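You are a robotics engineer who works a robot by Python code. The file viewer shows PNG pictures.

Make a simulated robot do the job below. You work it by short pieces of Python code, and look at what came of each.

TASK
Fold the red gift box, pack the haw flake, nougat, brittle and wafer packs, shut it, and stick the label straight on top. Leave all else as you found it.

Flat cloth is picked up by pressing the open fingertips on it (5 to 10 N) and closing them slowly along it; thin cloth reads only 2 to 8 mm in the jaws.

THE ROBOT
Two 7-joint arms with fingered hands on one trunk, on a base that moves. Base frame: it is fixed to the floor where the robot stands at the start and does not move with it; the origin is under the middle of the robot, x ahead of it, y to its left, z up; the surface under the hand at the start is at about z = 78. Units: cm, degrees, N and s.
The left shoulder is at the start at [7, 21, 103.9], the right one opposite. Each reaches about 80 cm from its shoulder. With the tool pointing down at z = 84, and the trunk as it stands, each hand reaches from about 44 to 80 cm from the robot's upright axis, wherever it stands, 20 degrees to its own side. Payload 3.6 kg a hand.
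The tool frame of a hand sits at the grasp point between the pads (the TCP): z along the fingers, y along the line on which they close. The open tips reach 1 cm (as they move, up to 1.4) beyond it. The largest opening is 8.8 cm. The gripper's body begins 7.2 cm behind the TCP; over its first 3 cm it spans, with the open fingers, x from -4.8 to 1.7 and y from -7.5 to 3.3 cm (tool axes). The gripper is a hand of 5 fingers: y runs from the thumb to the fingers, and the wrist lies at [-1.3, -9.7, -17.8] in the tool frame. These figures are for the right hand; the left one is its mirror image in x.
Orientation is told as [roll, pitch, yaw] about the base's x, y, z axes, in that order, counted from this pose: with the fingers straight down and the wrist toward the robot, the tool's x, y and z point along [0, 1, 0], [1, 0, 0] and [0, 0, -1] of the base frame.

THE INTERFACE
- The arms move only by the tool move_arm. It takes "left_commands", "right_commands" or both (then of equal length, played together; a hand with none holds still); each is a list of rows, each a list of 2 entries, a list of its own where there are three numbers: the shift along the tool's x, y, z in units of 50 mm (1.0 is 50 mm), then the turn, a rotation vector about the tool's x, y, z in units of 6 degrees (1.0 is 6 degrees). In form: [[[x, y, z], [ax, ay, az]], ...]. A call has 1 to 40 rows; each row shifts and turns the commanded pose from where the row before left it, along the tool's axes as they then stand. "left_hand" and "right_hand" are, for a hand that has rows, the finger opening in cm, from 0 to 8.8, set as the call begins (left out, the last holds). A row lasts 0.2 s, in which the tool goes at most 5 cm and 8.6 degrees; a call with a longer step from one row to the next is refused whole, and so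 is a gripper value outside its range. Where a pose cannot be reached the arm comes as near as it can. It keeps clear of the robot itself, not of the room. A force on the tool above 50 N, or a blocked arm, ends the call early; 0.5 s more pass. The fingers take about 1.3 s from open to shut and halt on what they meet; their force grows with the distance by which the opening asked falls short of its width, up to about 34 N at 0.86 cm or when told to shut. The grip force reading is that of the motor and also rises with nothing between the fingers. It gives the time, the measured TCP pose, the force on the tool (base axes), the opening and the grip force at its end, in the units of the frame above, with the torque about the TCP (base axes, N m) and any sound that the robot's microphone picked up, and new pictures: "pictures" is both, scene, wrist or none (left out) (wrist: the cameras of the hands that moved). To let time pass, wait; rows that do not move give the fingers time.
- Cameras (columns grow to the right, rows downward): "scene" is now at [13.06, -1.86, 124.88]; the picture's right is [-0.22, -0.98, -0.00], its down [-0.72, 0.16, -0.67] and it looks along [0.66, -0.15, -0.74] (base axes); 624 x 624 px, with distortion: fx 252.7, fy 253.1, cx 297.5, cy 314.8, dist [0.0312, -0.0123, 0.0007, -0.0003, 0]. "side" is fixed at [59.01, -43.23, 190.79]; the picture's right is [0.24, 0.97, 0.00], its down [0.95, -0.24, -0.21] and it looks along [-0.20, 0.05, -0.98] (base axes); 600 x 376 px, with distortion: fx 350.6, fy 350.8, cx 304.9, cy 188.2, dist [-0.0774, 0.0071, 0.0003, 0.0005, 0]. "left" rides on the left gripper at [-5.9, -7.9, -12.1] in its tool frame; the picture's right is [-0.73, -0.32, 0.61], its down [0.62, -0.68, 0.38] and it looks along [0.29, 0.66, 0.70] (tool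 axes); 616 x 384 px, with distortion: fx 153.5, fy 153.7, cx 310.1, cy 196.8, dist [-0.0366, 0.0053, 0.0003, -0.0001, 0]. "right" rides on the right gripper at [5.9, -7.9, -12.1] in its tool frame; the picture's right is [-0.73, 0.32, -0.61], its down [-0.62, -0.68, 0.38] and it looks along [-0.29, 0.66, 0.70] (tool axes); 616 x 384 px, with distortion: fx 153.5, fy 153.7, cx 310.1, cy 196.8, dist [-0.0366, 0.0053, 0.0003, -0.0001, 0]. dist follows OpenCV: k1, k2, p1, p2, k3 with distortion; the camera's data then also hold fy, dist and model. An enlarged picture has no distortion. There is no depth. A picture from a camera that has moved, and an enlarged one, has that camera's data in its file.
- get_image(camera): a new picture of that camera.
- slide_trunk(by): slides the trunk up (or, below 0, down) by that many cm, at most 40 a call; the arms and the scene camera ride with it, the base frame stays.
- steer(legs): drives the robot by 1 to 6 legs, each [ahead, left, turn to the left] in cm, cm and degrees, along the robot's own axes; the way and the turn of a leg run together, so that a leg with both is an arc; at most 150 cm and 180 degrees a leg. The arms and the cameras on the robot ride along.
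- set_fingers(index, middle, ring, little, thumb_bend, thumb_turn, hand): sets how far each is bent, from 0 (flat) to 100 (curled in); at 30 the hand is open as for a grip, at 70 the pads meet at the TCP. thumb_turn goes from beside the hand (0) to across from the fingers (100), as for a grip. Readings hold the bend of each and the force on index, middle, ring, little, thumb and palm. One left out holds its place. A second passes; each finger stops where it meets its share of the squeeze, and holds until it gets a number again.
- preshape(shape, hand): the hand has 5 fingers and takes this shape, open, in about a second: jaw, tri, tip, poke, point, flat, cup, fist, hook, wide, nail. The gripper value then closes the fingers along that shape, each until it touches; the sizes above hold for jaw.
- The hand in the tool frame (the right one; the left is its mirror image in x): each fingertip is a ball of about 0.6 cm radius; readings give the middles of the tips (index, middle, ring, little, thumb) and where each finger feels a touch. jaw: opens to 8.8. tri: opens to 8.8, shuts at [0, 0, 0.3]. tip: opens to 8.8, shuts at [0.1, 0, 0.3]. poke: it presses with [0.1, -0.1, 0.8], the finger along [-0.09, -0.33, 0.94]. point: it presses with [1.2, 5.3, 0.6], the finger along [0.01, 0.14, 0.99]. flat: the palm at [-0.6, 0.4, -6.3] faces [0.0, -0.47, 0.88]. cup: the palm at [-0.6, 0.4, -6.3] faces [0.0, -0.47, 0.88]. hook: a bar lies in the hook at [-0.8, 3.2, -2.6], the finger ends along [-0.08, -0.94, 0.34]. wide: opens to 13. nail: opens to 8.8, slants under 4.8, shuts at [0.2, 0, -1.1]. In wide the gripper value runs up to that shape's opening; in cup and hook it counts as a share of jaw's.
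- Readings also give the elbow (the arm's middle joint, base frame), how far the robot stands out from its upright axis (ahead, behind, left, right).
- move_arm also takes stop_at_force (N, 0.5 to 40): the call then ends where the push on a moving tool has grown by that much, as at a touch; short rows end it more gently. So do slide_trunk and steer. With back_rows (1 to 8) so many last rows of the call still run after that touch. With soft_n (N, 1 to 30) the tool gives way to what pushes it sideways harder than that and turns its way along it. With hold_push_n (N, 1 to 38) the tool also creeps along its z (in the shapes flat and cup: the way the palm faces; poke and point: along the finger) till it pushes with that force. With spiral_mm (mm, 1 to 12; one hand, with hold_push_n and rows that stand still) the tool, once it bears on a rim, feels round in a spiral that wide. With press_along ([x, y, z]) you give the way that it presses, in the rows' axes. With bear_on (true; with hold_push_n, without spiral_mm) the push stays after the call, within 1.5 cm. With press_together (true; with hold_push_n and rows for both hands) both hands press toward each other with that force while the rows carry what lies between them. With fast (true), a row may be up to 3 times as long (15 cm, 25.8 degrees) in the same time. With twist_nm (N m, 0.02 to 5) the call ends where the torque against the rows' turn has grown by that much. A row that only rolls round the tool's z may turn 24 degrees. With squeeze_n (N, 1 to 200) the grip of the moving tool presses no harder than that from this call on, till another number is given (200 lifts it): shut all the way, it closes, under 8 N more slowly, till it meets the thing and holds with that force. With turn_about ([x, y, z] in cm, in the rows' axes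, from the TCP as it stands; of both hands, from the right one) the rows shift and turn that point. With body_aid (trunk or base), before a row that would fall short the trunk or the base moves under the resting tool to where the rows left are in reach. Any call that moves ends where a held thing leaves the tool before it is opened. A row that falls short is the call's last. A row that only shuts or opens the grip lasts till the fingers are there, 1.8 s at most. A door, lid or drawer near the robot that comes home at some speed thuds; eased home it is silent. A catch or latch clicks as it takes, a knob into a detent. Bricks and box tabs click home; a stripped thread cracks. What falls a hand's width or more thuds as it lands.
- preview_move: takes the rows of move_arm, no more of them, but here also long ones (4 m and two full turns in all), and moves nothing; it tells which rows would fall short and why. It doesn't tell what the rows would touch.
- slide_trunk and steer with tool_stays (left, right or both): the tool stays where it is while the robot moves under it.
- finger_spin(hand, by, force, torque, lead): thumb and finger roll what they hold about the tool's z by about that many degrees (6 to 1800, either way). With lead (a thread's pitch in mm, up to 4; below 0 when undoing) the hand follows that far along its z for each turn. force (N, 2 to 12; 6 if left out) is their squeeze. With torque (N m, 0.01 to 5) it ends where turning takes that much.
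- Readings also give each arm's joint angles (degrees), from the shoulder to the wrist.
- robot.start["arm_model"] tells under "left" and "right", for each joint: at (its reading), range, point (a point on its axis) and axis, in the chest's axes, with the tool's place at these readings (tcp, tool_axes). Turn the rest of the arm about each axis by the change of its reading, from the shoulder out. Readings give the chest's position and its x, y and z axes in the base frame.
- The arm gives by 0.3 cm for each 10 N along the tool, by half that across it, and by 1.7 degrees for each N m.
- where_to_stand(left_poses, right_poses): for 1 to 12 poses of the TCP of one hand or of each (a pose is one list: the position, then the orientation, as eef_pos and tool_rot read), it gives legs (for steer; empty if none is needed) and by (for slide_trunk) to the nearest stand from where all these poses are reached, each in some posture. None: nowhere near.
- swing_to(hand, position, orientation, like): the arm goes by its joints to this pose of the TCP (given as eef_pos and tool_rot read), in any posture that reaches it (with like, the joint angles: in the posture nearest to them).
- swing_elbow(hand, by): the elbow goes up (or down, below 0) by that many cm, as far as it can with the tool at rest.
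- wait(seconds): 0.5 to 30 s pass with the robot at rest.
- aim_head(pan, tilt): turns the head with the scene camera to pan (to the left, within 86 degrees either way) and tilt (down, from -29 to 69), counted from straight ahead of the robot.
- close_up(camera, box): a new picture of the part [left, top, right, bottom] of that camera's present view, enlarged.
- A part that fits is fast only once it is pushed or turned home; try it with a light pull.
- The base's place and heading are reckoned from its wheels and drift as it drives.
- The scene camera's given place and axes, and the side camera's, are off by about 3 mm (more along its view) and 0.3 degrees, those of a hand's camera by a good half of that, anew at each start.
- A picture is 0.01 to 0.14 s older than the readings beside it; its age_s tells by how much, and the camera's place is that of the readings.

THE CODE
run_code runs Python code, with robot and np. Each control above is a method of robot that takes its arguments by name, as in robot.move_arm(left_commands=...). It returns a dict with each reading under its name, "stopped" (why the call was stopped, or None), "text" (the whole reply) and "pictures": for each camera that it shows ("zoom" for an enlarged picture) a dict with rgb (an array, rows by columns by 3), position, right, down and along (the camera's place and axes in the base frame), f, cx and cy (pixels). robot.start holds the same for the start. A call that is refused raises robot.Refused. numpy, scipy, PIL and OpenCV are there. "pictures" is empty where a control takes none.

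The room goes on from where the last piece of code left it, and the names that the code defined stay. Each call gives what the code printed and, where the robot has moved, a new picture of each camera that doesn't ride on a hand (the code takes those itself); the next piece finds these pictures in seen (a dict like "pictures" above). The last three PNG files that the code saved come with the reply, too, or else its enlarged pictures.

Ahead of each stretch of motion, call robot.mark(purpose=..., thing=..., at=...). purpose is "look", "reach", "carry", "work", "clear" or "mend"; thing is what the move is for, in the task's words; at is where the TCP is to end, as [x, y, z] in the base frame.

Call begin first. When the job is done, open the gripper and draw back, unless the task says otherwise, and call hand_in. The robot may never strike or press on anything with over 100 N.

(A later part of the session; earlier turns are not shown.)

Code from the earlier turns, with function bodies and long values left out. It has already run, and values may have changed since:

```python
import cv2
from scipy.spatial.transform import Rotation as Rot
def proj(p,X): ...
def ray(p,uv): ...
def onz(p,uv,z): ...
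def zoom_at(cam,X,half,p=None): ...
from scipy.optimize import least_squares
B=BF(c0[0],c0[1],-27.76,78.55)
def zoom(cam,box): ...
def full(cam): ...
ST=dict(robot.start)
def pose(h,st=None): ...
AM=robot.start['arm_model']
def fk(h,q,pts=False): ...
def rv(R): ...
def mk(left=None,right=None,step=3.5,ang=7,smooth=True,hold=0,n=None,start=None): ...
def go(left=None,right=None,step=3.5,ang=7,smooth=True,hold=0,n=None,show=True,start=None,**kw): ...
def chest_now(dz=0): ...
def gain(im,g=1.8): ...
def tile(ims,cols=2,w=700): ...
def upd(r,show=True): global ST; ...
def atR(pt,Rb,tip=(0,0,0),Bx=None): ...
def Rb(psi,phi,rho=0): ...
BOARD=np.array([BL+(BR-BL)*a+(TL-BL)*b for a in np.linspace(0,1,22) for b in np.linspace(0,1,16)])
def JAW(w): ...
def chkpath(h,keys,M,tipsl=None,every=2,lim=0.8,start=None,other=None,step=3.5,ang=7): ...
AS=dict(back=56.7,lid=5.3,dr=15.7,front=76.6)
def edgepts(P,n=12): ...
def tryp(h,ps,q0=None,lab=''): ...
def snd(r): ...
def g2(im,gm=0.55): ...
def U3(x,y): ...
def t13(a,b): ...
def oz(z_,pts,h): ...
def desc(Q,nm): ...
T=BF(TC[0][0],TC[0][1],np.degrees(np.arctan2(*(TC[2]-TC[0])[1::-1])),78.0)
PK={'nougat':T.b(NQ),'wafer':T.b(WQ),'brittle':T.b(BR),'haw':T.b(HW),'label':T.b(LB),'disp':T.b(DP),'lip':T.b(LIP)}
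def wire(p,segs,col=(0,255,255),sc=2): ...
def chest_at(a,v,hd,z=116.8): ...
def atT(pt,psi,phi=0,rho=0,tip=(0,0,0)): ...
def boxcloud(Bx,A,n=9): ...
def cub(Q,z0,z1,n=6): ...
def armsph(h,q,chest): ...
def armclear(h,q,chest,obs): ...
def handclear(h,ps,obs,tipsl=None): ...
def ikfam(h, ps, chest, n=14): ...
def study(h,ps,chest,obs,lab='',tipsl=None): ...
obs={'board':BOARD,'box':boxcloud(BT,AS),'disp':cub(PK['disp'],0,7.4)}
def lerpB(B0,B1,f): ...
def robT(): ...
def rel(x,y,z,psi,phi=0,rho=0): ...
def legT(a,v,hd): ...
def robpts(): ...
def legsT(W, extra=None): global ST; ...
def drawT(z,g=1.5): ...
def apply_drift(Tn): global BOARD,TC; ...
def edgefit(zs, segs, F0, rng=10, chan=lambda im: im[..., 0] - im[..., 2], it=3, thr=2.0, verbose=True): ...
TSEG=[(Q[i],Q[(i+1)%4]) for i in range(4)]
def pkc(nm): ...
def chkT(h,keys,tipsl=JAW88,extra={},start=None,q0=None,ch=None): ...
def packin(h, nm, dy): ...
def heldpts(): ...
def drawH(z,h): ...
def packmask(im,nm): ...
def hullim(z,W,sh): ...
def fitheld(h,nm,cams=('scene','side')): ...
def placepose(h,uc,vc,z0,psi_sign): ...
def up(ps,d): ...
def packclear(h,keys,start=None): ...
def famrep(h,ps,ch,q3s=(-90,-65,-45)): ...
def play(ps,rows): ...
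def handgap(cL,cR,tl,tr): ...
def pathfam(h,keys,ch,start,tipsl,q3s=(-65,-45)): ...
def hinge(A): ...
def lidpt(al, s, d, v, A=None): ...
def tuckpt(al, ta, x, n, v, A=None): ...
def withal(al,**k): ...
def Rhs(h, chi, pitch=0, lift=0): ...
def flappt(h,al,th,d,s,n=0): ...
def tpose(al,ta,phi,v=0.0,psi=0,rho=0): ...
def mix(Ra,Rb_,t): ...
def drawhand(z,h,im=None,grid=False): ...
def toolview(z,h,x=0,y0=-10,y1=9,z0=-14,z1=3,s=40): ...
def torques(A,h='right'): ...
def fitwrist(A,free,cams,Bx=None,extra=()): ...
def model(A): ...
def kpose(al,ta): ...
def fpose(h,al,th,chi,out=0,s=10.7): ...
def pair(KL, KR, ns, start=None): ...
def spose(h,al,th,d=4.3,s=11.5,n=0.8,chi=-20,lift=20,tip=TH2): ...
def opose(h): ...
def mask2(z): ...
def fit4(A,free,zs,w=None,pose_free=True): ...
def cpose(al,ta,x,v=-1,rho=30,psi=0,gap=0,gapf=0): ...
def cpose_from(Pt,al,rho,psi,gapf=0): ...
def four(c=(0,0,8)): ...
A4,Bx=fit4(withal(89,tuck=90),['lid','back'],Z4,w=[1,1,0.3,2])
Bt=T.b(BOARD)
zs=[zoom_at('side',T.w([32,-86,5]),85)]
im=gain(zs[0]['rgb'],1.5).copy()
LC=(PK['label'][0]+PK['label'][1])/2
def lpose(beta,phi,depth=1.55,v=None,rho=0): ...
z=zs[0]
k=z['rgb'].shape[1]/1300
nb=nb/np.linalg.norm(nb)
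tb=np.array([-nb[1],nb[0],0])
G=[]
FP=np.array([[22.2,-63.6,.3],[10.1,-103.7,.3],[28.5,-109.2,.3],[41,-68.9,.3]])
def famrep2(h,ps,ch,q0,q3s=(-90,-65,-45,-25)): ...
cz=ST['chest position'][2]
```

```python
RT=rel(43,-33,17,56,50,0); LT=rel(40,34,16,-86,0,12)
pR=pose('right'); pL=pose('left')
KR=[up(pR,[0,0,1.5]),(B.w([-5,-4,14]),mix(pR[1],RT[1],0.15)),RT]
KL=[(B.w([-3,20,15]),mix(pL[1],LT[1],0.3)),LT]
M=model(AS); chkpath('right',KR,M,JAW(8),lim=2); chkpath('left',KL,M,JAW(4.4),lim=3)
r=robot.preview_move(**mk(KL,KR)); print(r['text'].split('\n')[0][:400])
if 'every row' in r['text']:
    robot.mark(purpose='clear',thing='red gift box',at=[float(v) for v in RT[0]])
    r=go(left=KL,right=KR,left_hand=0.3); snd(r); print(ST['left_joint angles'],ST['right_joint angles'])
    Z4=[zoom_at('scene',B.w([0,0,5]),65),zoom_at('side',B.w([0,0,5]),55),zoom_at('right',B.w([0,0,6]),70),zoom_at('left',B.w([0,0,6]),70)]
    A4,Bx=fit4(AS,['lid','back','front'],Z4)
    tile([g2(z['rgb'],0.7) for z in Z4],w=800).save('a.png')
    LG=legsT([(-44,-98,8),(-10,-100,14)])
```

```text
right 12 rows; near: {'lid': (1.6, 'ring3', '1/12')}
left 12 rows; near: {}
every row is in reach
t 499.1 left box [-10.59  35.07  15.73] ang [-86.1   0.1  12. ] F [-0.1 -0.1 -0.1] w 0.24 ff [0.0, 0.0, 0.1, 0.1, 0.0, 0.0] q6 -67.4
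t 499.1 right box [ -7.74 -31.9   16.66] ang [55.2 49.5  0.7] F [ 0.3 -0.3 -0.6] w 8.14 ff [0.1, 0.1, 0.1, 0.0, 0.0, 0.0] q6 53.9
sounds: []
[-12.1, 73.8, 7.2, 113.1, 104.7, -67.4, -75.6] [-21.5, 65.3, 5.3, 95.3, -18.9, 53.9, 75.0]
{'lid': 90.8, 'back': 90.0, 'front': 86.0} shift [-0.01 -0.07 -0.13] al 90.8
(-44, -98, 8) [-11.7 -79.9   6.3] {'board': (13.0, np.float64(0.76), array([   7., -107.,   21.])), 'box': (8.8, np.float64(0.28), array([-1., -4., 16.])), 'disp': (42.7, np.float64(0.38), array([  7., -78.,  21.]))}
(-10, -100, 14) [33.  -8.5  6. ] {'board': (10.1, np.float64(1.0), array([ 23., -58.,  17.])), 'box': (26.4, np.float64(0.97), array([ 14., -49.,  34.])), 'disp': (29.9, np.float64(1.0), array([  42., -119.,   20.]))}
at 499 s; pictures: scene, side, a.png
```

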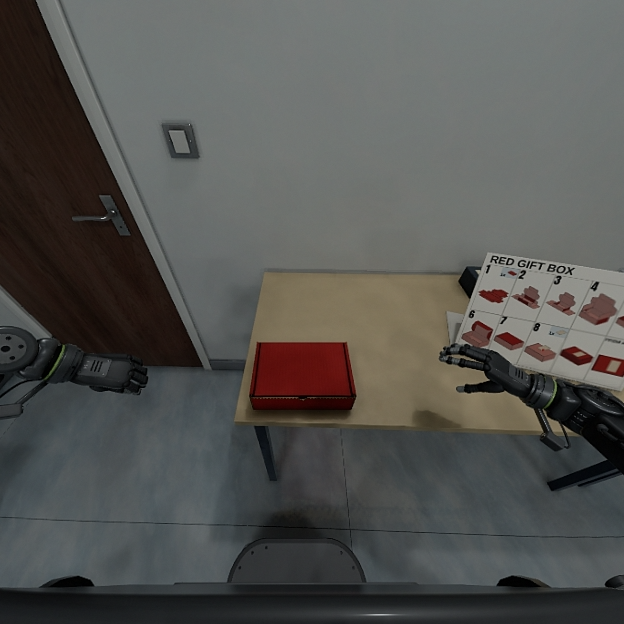

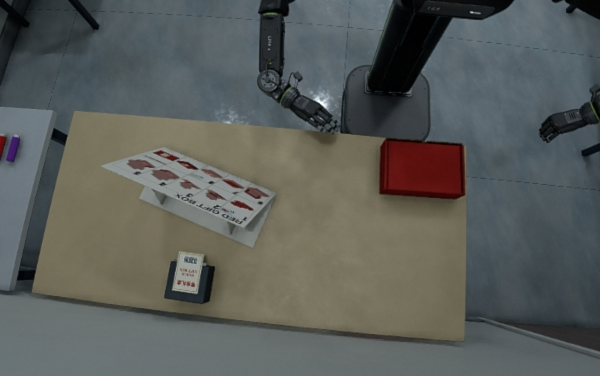

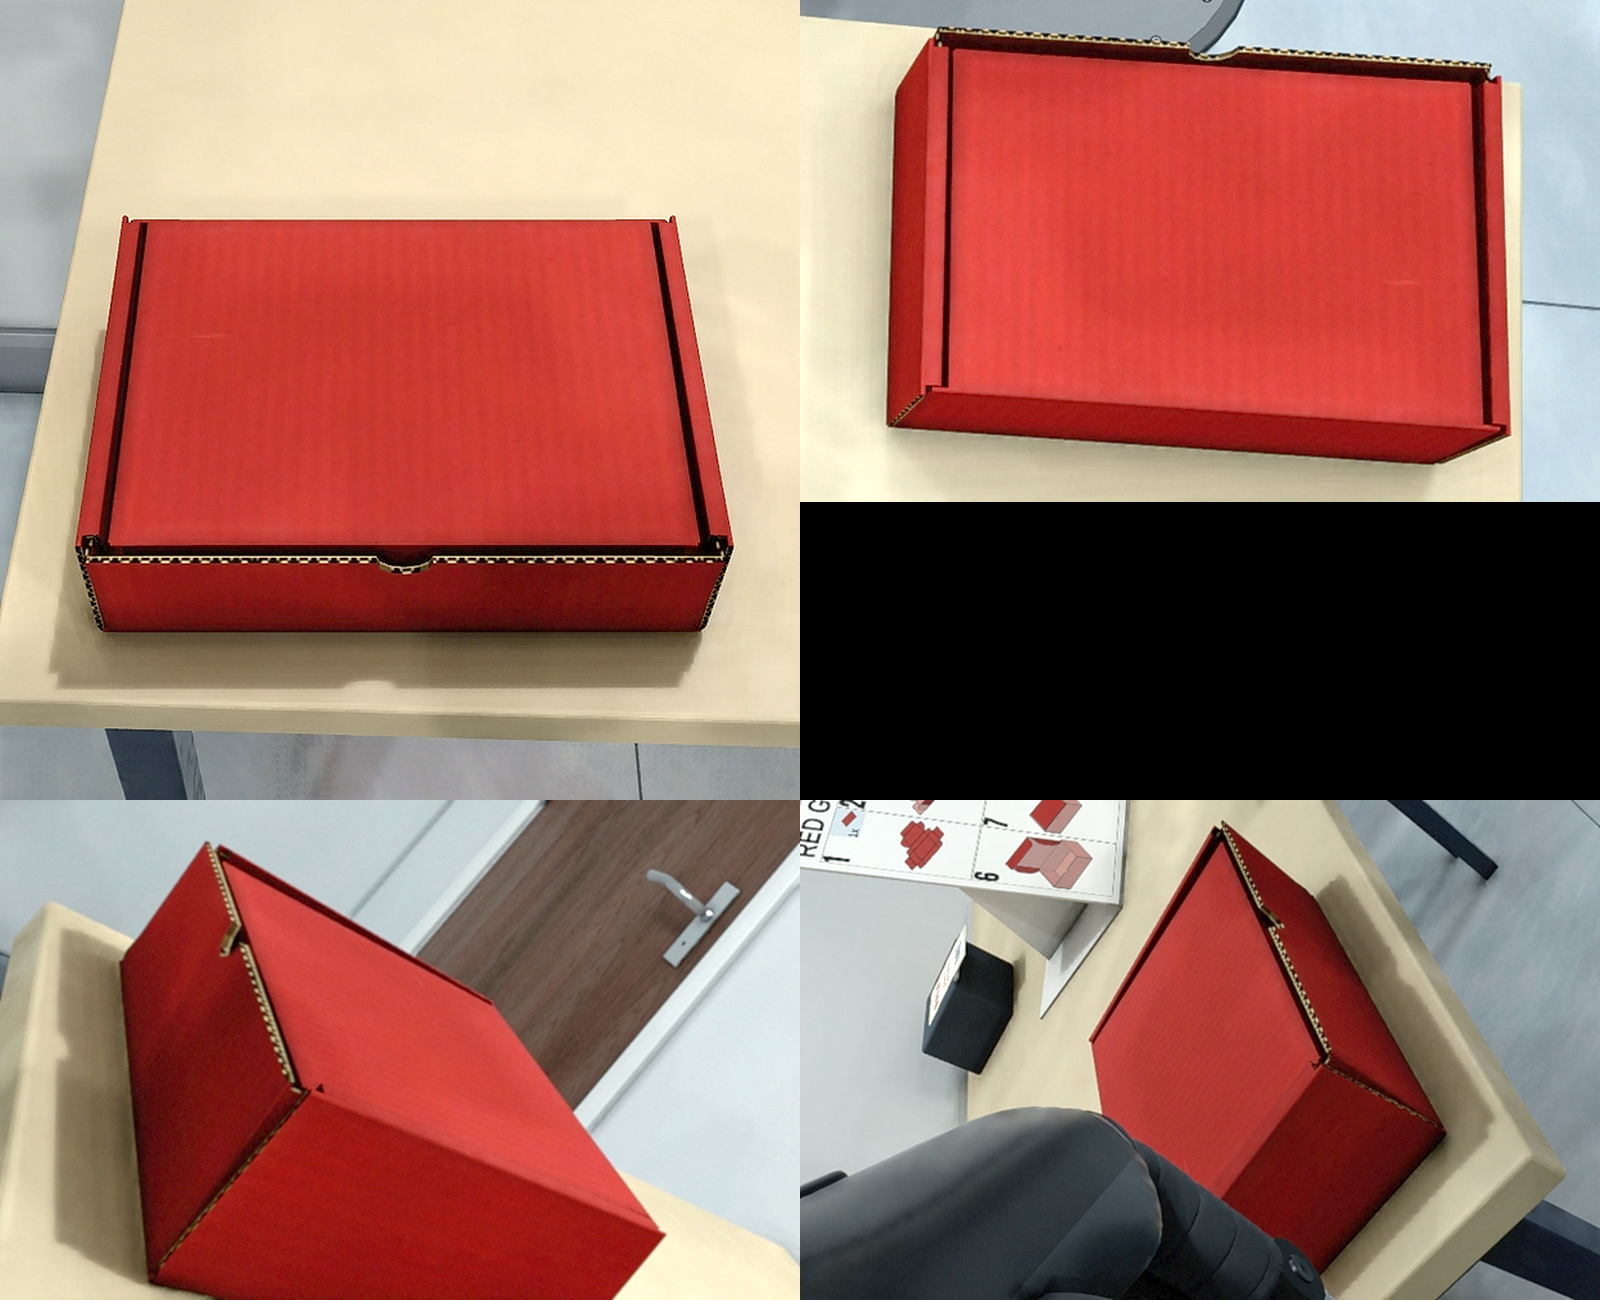

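```python
B.set(Bx.x,Bx.y,Bx.a)
robot.mark(purpose='reach',thing='label',at=[float(v) for v in lpose(70,50)[0]])
r=upd(robot.steer(legs=LG)); snd(r)
z=full('scene'); Tn=edgefit([z],TSEG,T,rng=12); apply_drift(Tn); print(robT())
for k in('haw','nougat','wafer','brittle'): PK.pop(k,None)
zz=[zoom('scene',[0,0,624,624]),zoom_at('scene',T.w([50,-86,7]),40),zoom_at('right',T.w([48,-86,7]),60),zoom_at('side',T.w([45,-100,1]),90)]
tile([drawT(q) for q in zz],w=760).save('a.png')
```

```text
t 506.1 left box [  7.15 -39.07  15.77] ang [-73.3  -0.   12. ] F [ 0.6  0.2 -0.4] w 0.24 ff [0.0, 0.0, 0.0, 0.0, 0.0, 0.0] q6 -67.5
t 506.1 right box [  24.79 -103.62   16.71] ang [68.1 49.6  0.6] F [0.3 0.1 0. ] w 8.14 ff [0.0, 0.1, 0.0, 0.1, 0.1, 0.1] q6 53.8
sounds: []
n 246 med res 0.25 shift [-0.21  0.84] yaw -0.44
(np.float64(-9.816478835225631), np.float64(-99.28212806456628), np.float64(14.48546074067532))
at 506 s; pictures: scene, side, a.png
```

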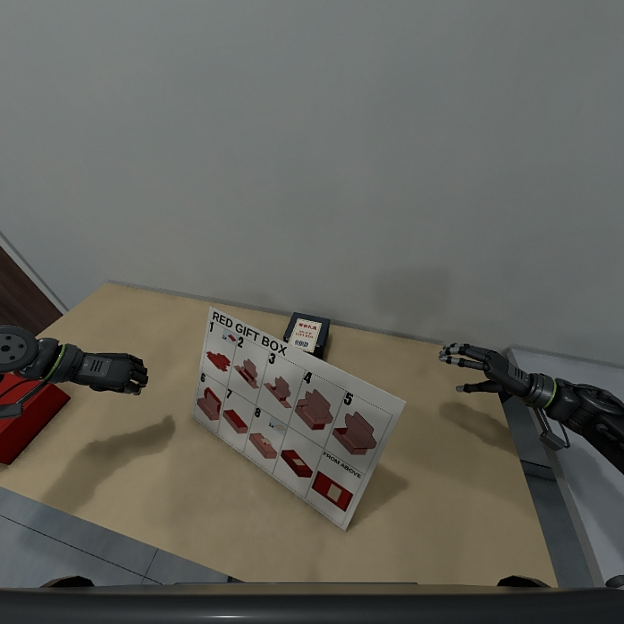

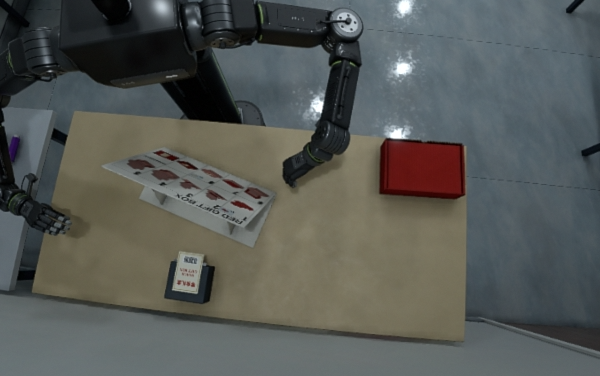

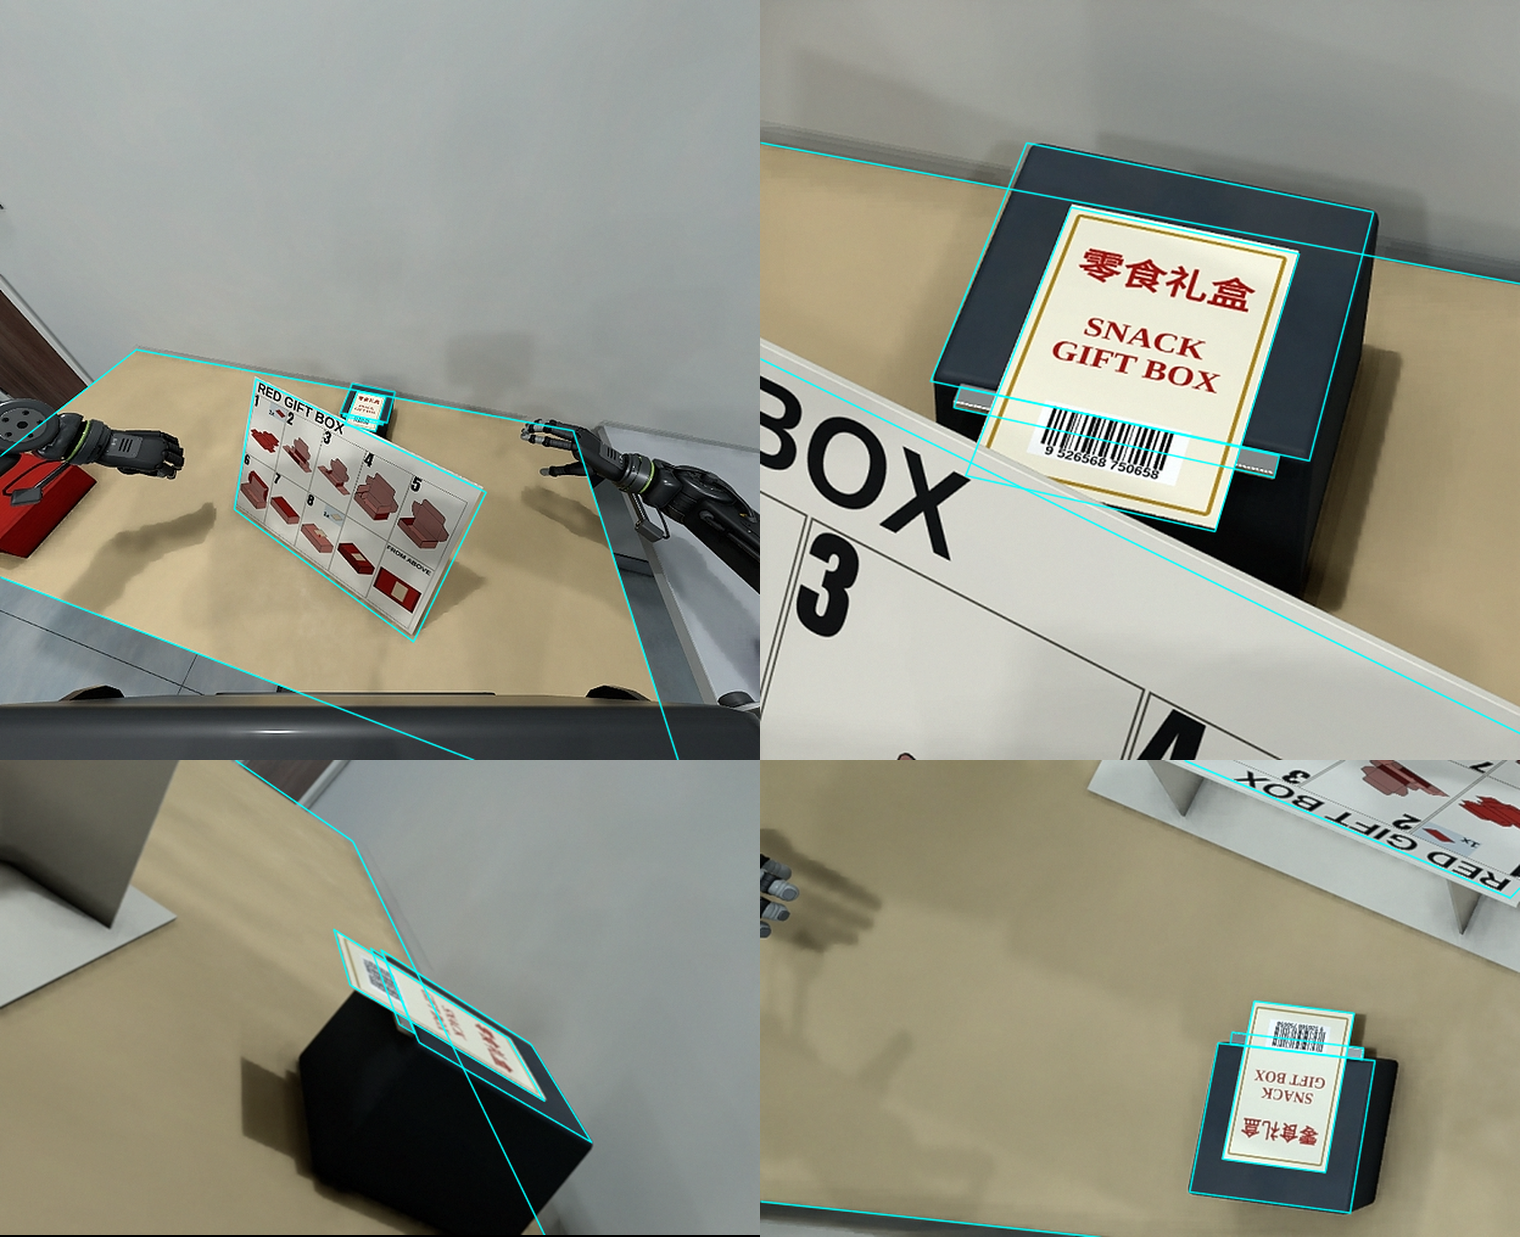

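```python
r=upd(robot.set_fingers(hand='right',index=80,middle=80,thumb_bend=36)); print(ST['right_fingertips'],ST['right_bend'],ST['right_shape'],ST['right_grip_width'])
p,R=pose('right')
z1=zoom_at('scene',p+R@[0,0,-3],40); z2=zoom_at('right',p,110)
print('scene cam in tool',((z1['position']-p)@R).round(1))
tile([toolview(z1,'right',x=0.3),g2(z2['rgb'])],w=800).save('a.png')
```

```text
t 507.5 left box [  7.82 -39.77  15.75] ang [-72.9  -0.   12. ] F [ 0.4  0.1 -0.6] w 0.24 ff [0.0, 0.0, 0.0, 0.0, 0.0, 0.0] q6 -67.5
t 507.5 right box [  25.96 -104.19   16.69] ang [68.5 49.6  0.7] F [ 0.  -0.1  0. ] w 3.61 ff [0.0, 0.0, 0.1, 0.1, 0.1, 0.0] q6 53.8
[[0.59, 0.58, 0.41], [-0.77, -0.81, -1.46], [-2.31, 4.56, -0.07], [-3.5, 4.29, -1.41], [0.03, -4.55, 0.22]] [69.0, 80.0, 34.0, 35.0, 36.0, 98.0] fingers 3.61
scene cam in tool [ 43.6  42.7 -22.1]
at 507 s; pictures: scene, side, a.png
```

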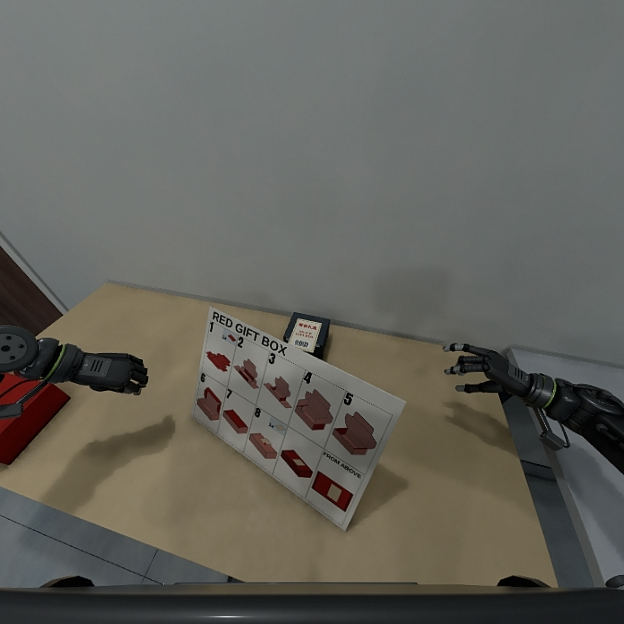

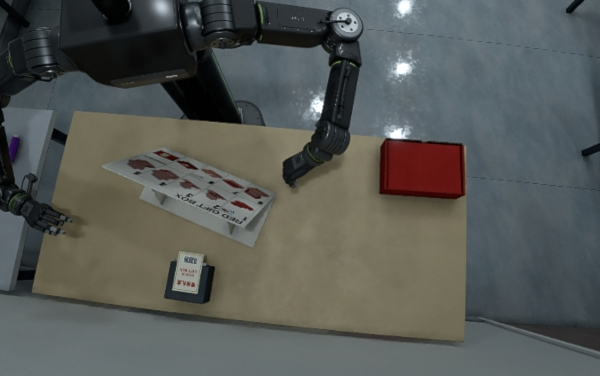

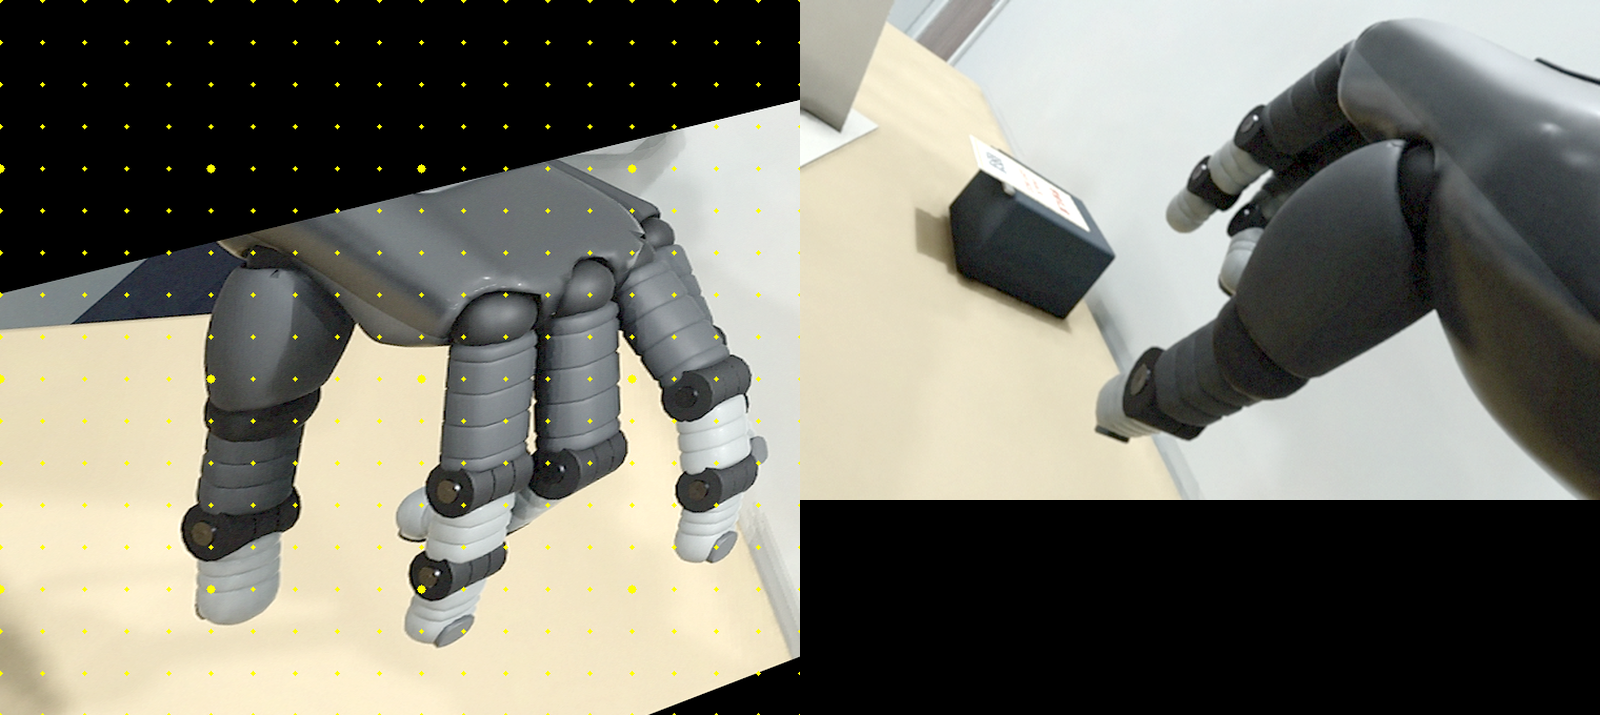

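```python
print(r['text'][:200]); print([l for l in r['text'].split('\n') if not l.startswith(('left_','right_'))])
p,R=pose('left'); z1=zoom_at('scene',p+R@[0,0,-3],40); z2=zoom_at('left',p+R@[0,0,-2],110); z3=zoom_at('side',p+R@[0,0,-3],40)
print('scene cam in tool',((z1['position']-p)@R).round(1),'side',((z3['position']-p)@R).round(1),ST['left_fingertips'],ST['left_bend'])
pr,Rr=pose('right'); z4=zoom_at('scene',pr+Rr@[0,0,-3],40)
tile([toolview(z1,'left',x=0.0),toolview(z2,'left',x=0.0),g2(z1['rgb']),g2(z4['rgb'])],w=800).save('a.png')
```

```text
time: 507.5
left_eef_pos: [35.0, -40.17, 93.98]
left_tool_rot: [12.0, 0.0, -91.3]
left_contact_force: [0.4, 0.0, -0.6]
left_mean force: [0.2, -0.02, -0.04]
left_torque: [-0.01, -0.03, -0.02]
left_grip
['time: 507.5', 'trunk travel left (down, up): [-73.9, 20.1]', 'robot x, y, heading: [-8.04, -69.89, -5.6]', 'stands out: [48.0, 26.7, 57.6, 57.1]', 'chest position: [-7.76, -69.93, 120.34]', 'chest axes: [[0.9952, -0.0982, -0.0013], [0.0982, 0.9952, 0.0001], [0.0013, -0.0002, 1.0]]', 'head pan, tilt: [0.1, 45.1]']
scene cam in tool [-18.4  31.7 -53.1] side [ 44.    2.9 -90.1] [[-0.52, 0.66, 0.22], [0.92, 0.69, 0.23], [2.28, 0.75, 0.06], [3.61, 0.95, -1.04], [0.05, -0.83, 0.3]] [69.0, 68.0, 69.0, 68.0, 69.0, 100.0]
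at 507 s; pictures: a.png
```

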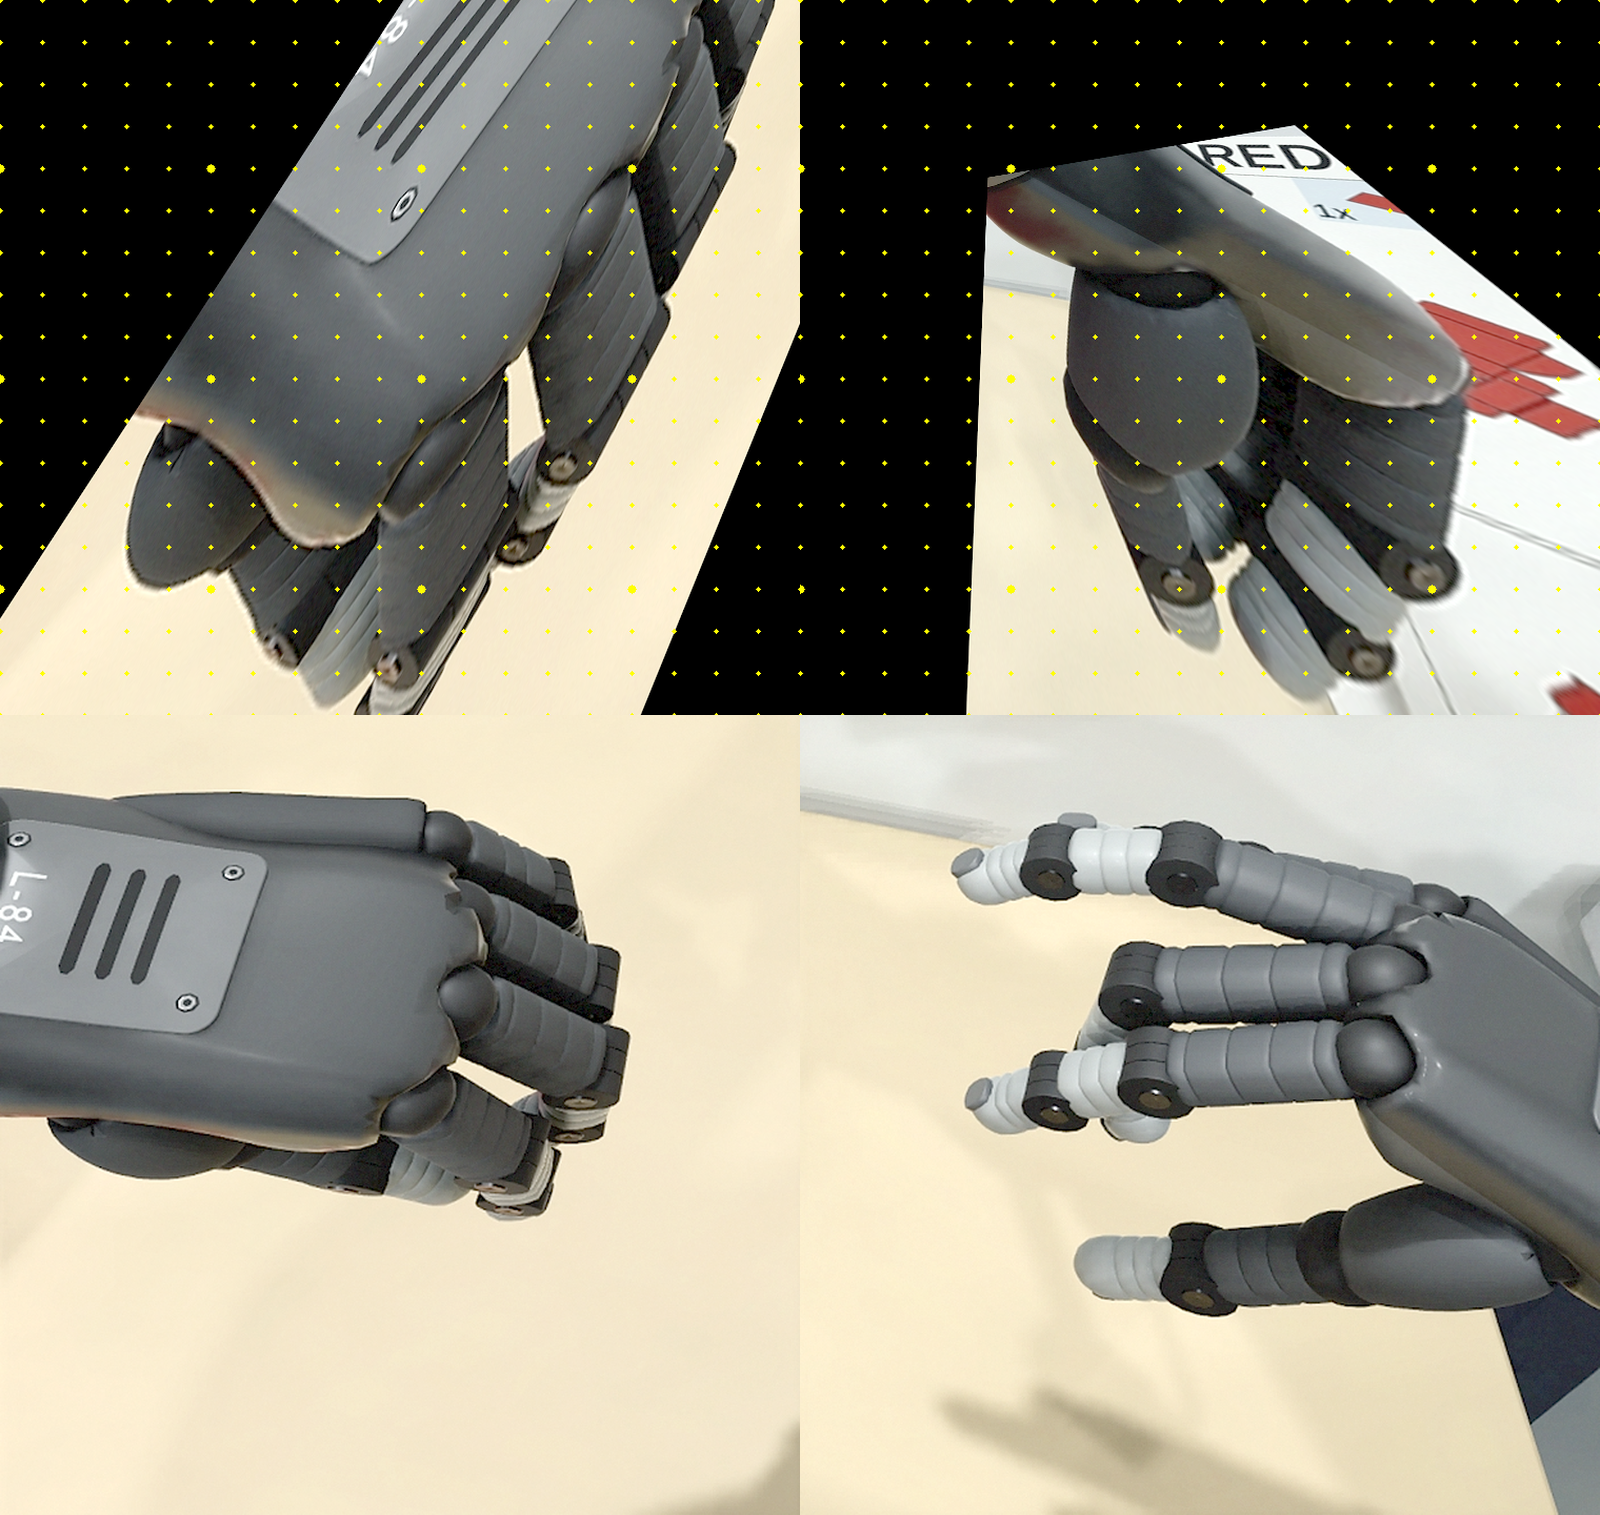

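```python
import inspect
from PIL import Image
z=full('scene'); Image.fromarray(gain(z['rgb'],1.2)).save('a.png')
z2=zoom_at('scene',T.w([50,-86,7.4]),60); Image.fromarray(gain(z2['rgb'],1.2)).save('b.png')
z3=full('side'); Image.fromarray(z3['rgb']).save('c.png')
```

```text
at 507 s; pictures: a.png, b.png, c.png
```

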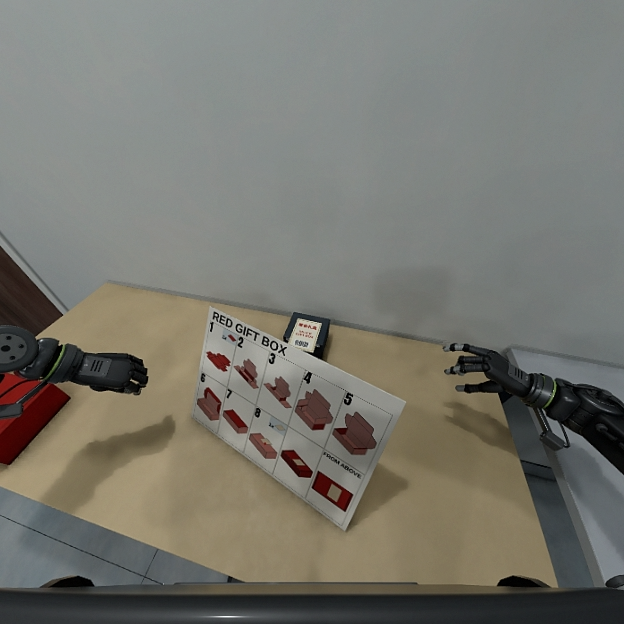

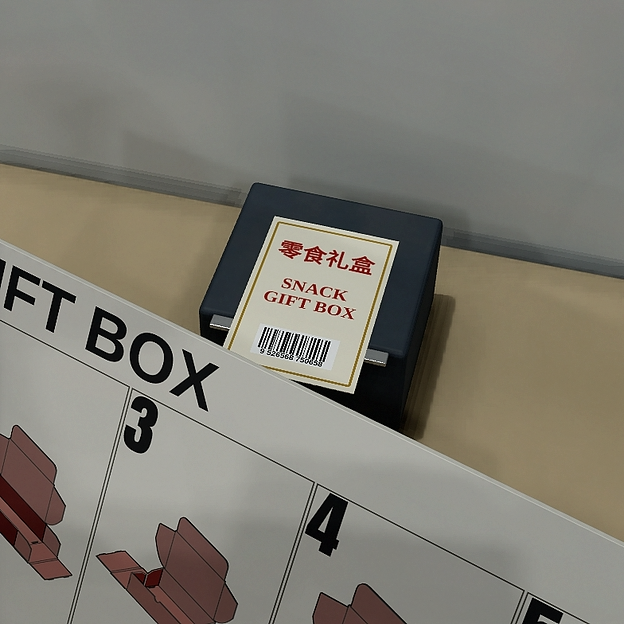

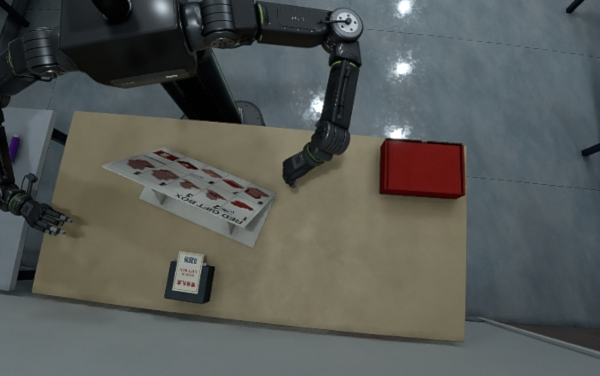

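```python
z2=zoom('scene',[235,395,365,525]); Image.fromarray(gain(z2['rgb'],1.5)).save('a.png')
z2=zoom('scene',[430,320,530,420]); Image.fromarray(g2(z2['rgb'])).save('b.png')
z3=full('right'); Image.fromarray(g2(z3['rgb'])).save('c.png')
print({k:v for k,v in ST.items() if 'right' in k})
```

```text
{'right_eef_pos': [31.86, -107.02, 94.92], 'right_tool_rot': [0.7, -49.6, 50.1], 'right_contact_force': [0.0, -0.1, 0.0], 'right_mean force': [0.04, 0.06, -0.16], 'right_torque': [0.0, 0.01, 0.02], 'right_grip_width': 3.61, 'right_gripper_force': 0.0, 'right_shape': 'fingers', 'right_bend': [69.0, 80.0, 34.0, 35.0, 36.0, 98.0], 'right_finger forces': [0.0, 0.0, 0.1, 0.1, 0.1, 0.0], 'right_fingertips': [[0.59, 0.58, 0.41], [-0.77, -0.81, -1.46], [-2.31, 4.56, -0.07], [-3.5, 4.29, -1.41], [0.03, -4.55, 0.22]], 'right_joint angles': [-21.2, 65.3, 5.1, 95.3, -18.9, 53.8, 75.0], 'right_elbow': [-7.48, -119.15, 107.57]}
at 507 s; pictures: a.png, b.png, c.png
```

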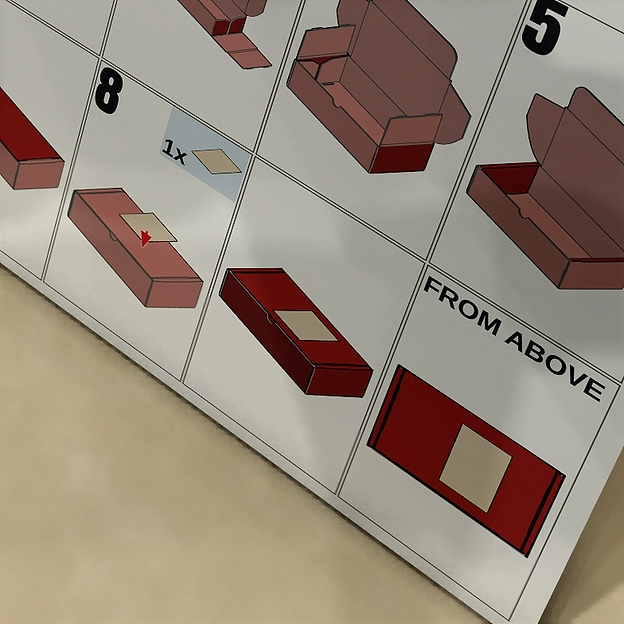

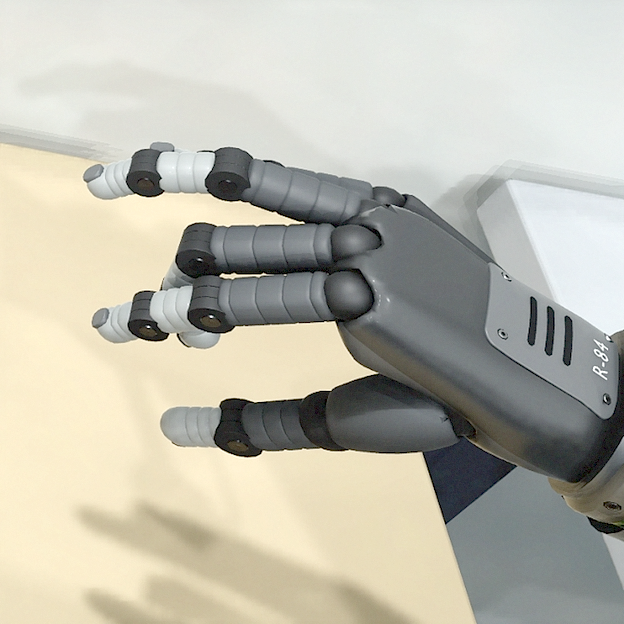

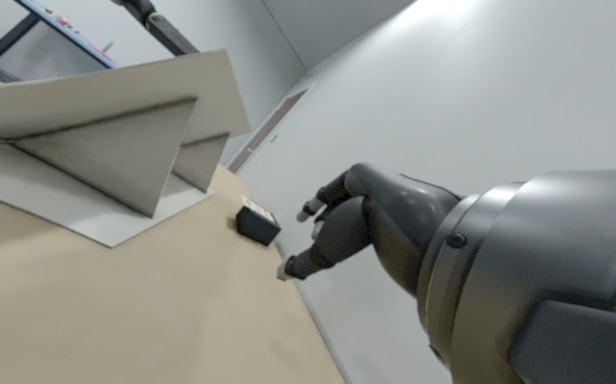

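```python
p,R=pose('left')
zl=zoom_at('left',p+R@[0,-1.5,-2],60)
zs=zoom_at('scene',p+R@[0,-1.5,-3],45)
p,R=pose('right')
zr=zoom_at('right',p+R@[0,-2.5,-2],70)
Image.fromarray(g2(zl['rgb'])).save('a.png')
im=np.hstack([toolview(zl,'left',0,-8,5,-9,3,60),toolview(zr,'right',0,-8,5,-9,3,60)]); Image.fromarray(im).save('b.png')
Image.fromarray(g2(zr['rgb'])).save('c.png')
print(ST['left_fingertips'],ST['left_bend'])
p,R=pose('left'); print((zs['position']-p)@R, (full('side')['position']-p)@R)
```

```text
[[-0.52, 0.66, 0.22], [0.92, 0.69, 0.23], [2.28, 0.75, 0.06], [3.61, 0.95, -1.04], [0.05, -0.83, 0.3]] [69.0, 68.0, 69.0, 68.0, 69.0, 100.0]
[-18.36  31.72 -53.14] [ 44.04   2.87 -90.11]
at 507 s; pictures: a.png, b.png, c.png
```

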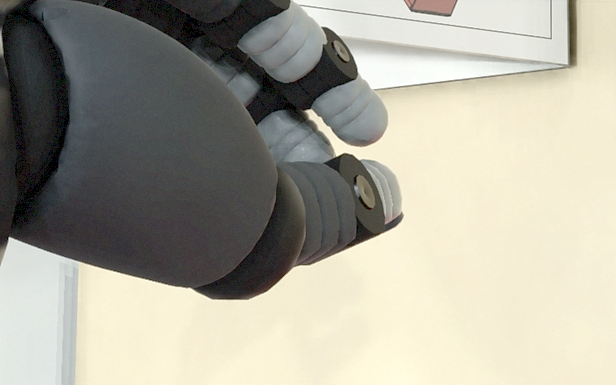

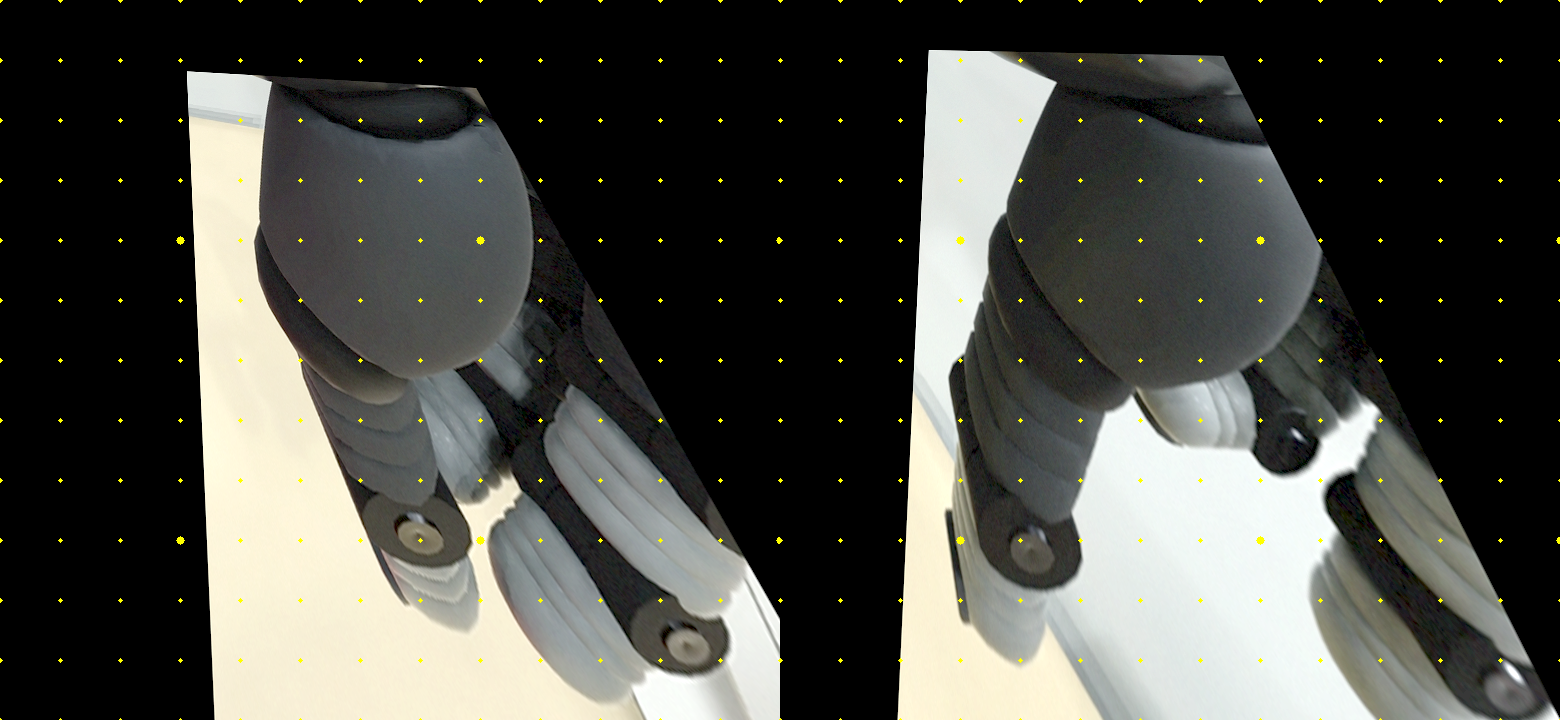

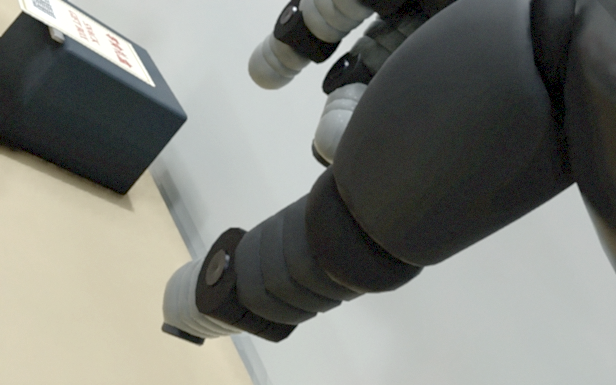

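```python
FT=np.array(ST['right_fingertips'])
def Rlab(beta,phi,roll):
    hd=np.array([np.cos(np.radians(beta)),np.sin(np.radians(beta)),0])
    return Rot.from_rotvec(hd*np.radians(roll)).as_matrix()@Rb(beta,phi)
for roll in(8,-8):
    R=Rlab(66,58,roll); print(roll,R[2].round(2))
def pinch(beta=66,phi=58,roll=-8,d=1.45,vm=1.05,lift=0):
    R=Rlab(beta,phi,roll); im=FT[:2]@R.T
    a=LC[0]+d-im[:,0].mean(); v=-89.63+vm-im[1,1]; z=7.47+0.62-im[:,2].min()+lift
    return atR([a,v,z],R,(0,0,0),T)
ps=pinch()
for nm,x in [('idx',FT[0]),('mid',FT[1]),('ring',FT[2]),('lit',FT[3]),('th open',FT[4]),('th shut',[0,-1.2,0.3]),('IP',[0,-2.1,-1.7]),('MCP',[0,-2.8,-4.9]),('cam',[5.9,-7.9,-12.1]),('wrist',[-1.3,-9.7,-17.8])]:
    print(nm,T.b(ps[0]+ps[1]@np.array(x)).round(2))
print(T.b(pose('right')[0]).round(1), T.b(ps[0]).round(2))
```

```text
8 [ 0.14  0.84 -0.52]
-8 [-0.14  0.84 -0.52]
idx [ 46.19 -85.9    8.09]
mid [ 46.5  -88.58   8.09]
ring [ 49.05 -85.31  12.09]
lit [ 49.54 -86.93  12.73]
th open [ 46.07 -89.     3.96]
th shut [ 46.49 -87.17   6.74]
IP [ 45.57 -89.14   7.03]
MCP [ 44.17 -91.89   8.12]
cam [ 35.32 -97.59   6.79]
wrist [  39.29 -105.69    9.28]
[  40.4 -120.5   16.9] [ 46.49 -86.75   7.9 ]
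at 507 s; pictures: none, as the robot has not moved
```

```python
def upT(ps,d): return (ps[0]+T.R@np.array(d,float),ps[1])
PG=pinch()
pre=upT(PG,[-3.0,-7.0,1.6])
mid=upT(PG,[-5.5,-18,4.5])
chkT('right',[mid,pre],FT.tolist())
chkT('right',[mid,pre,upT(PG,[-0.6,-1.6,1.0]),PG],FT.tolist())
r=robot.preview_move(**mk(right=[mid,pre,upT(PG,[-0.6,-1.6,1.0]),PG])); print(r['text'])
q=tryp('right',PG); print(armclear('right',q,chest_now(),obs))
```

```text
right 10 rows e0.00 m31 [ 20.  40. -48.  89.  -2.  25.  35.] {'table': (4.8, 'thumb3', 10), 'arm-table': (5.4, 10), 'board': (4.5, 'cam', 10), 'disp': (4.8, 'index3', 10)}
right 12 rows e0.00 m32 [ 30.  28. -55.  74.   1.  25.  31.] {'table': (3.2, 'thumb3', 12), 'arm-table': (3.8, 12), 'board': (3.3, 'cam', 11), 'disp': (1.2, 'middle3', 12), 'arm-board': (6.6, 12)}
every row is in reach
right fingertips at the last pose, as now bent (base frame): [[49.3, -76.6, 86.1], [48.6, -79.2, 86.1], [52.1, -76.9, 90.1], [52.0, -78.6, 90.8], [48.0, -79.4, 82.0]]
 [ 33.  -70.7   7.7] [ 23.  23. -42.  74. -26.  27.  49.] e0.00 m46
{'board': 6.1, 'box': 73.2, 'disp': 11.1, 'table': 3.8}
at 507 s; pictures: scene, side
```

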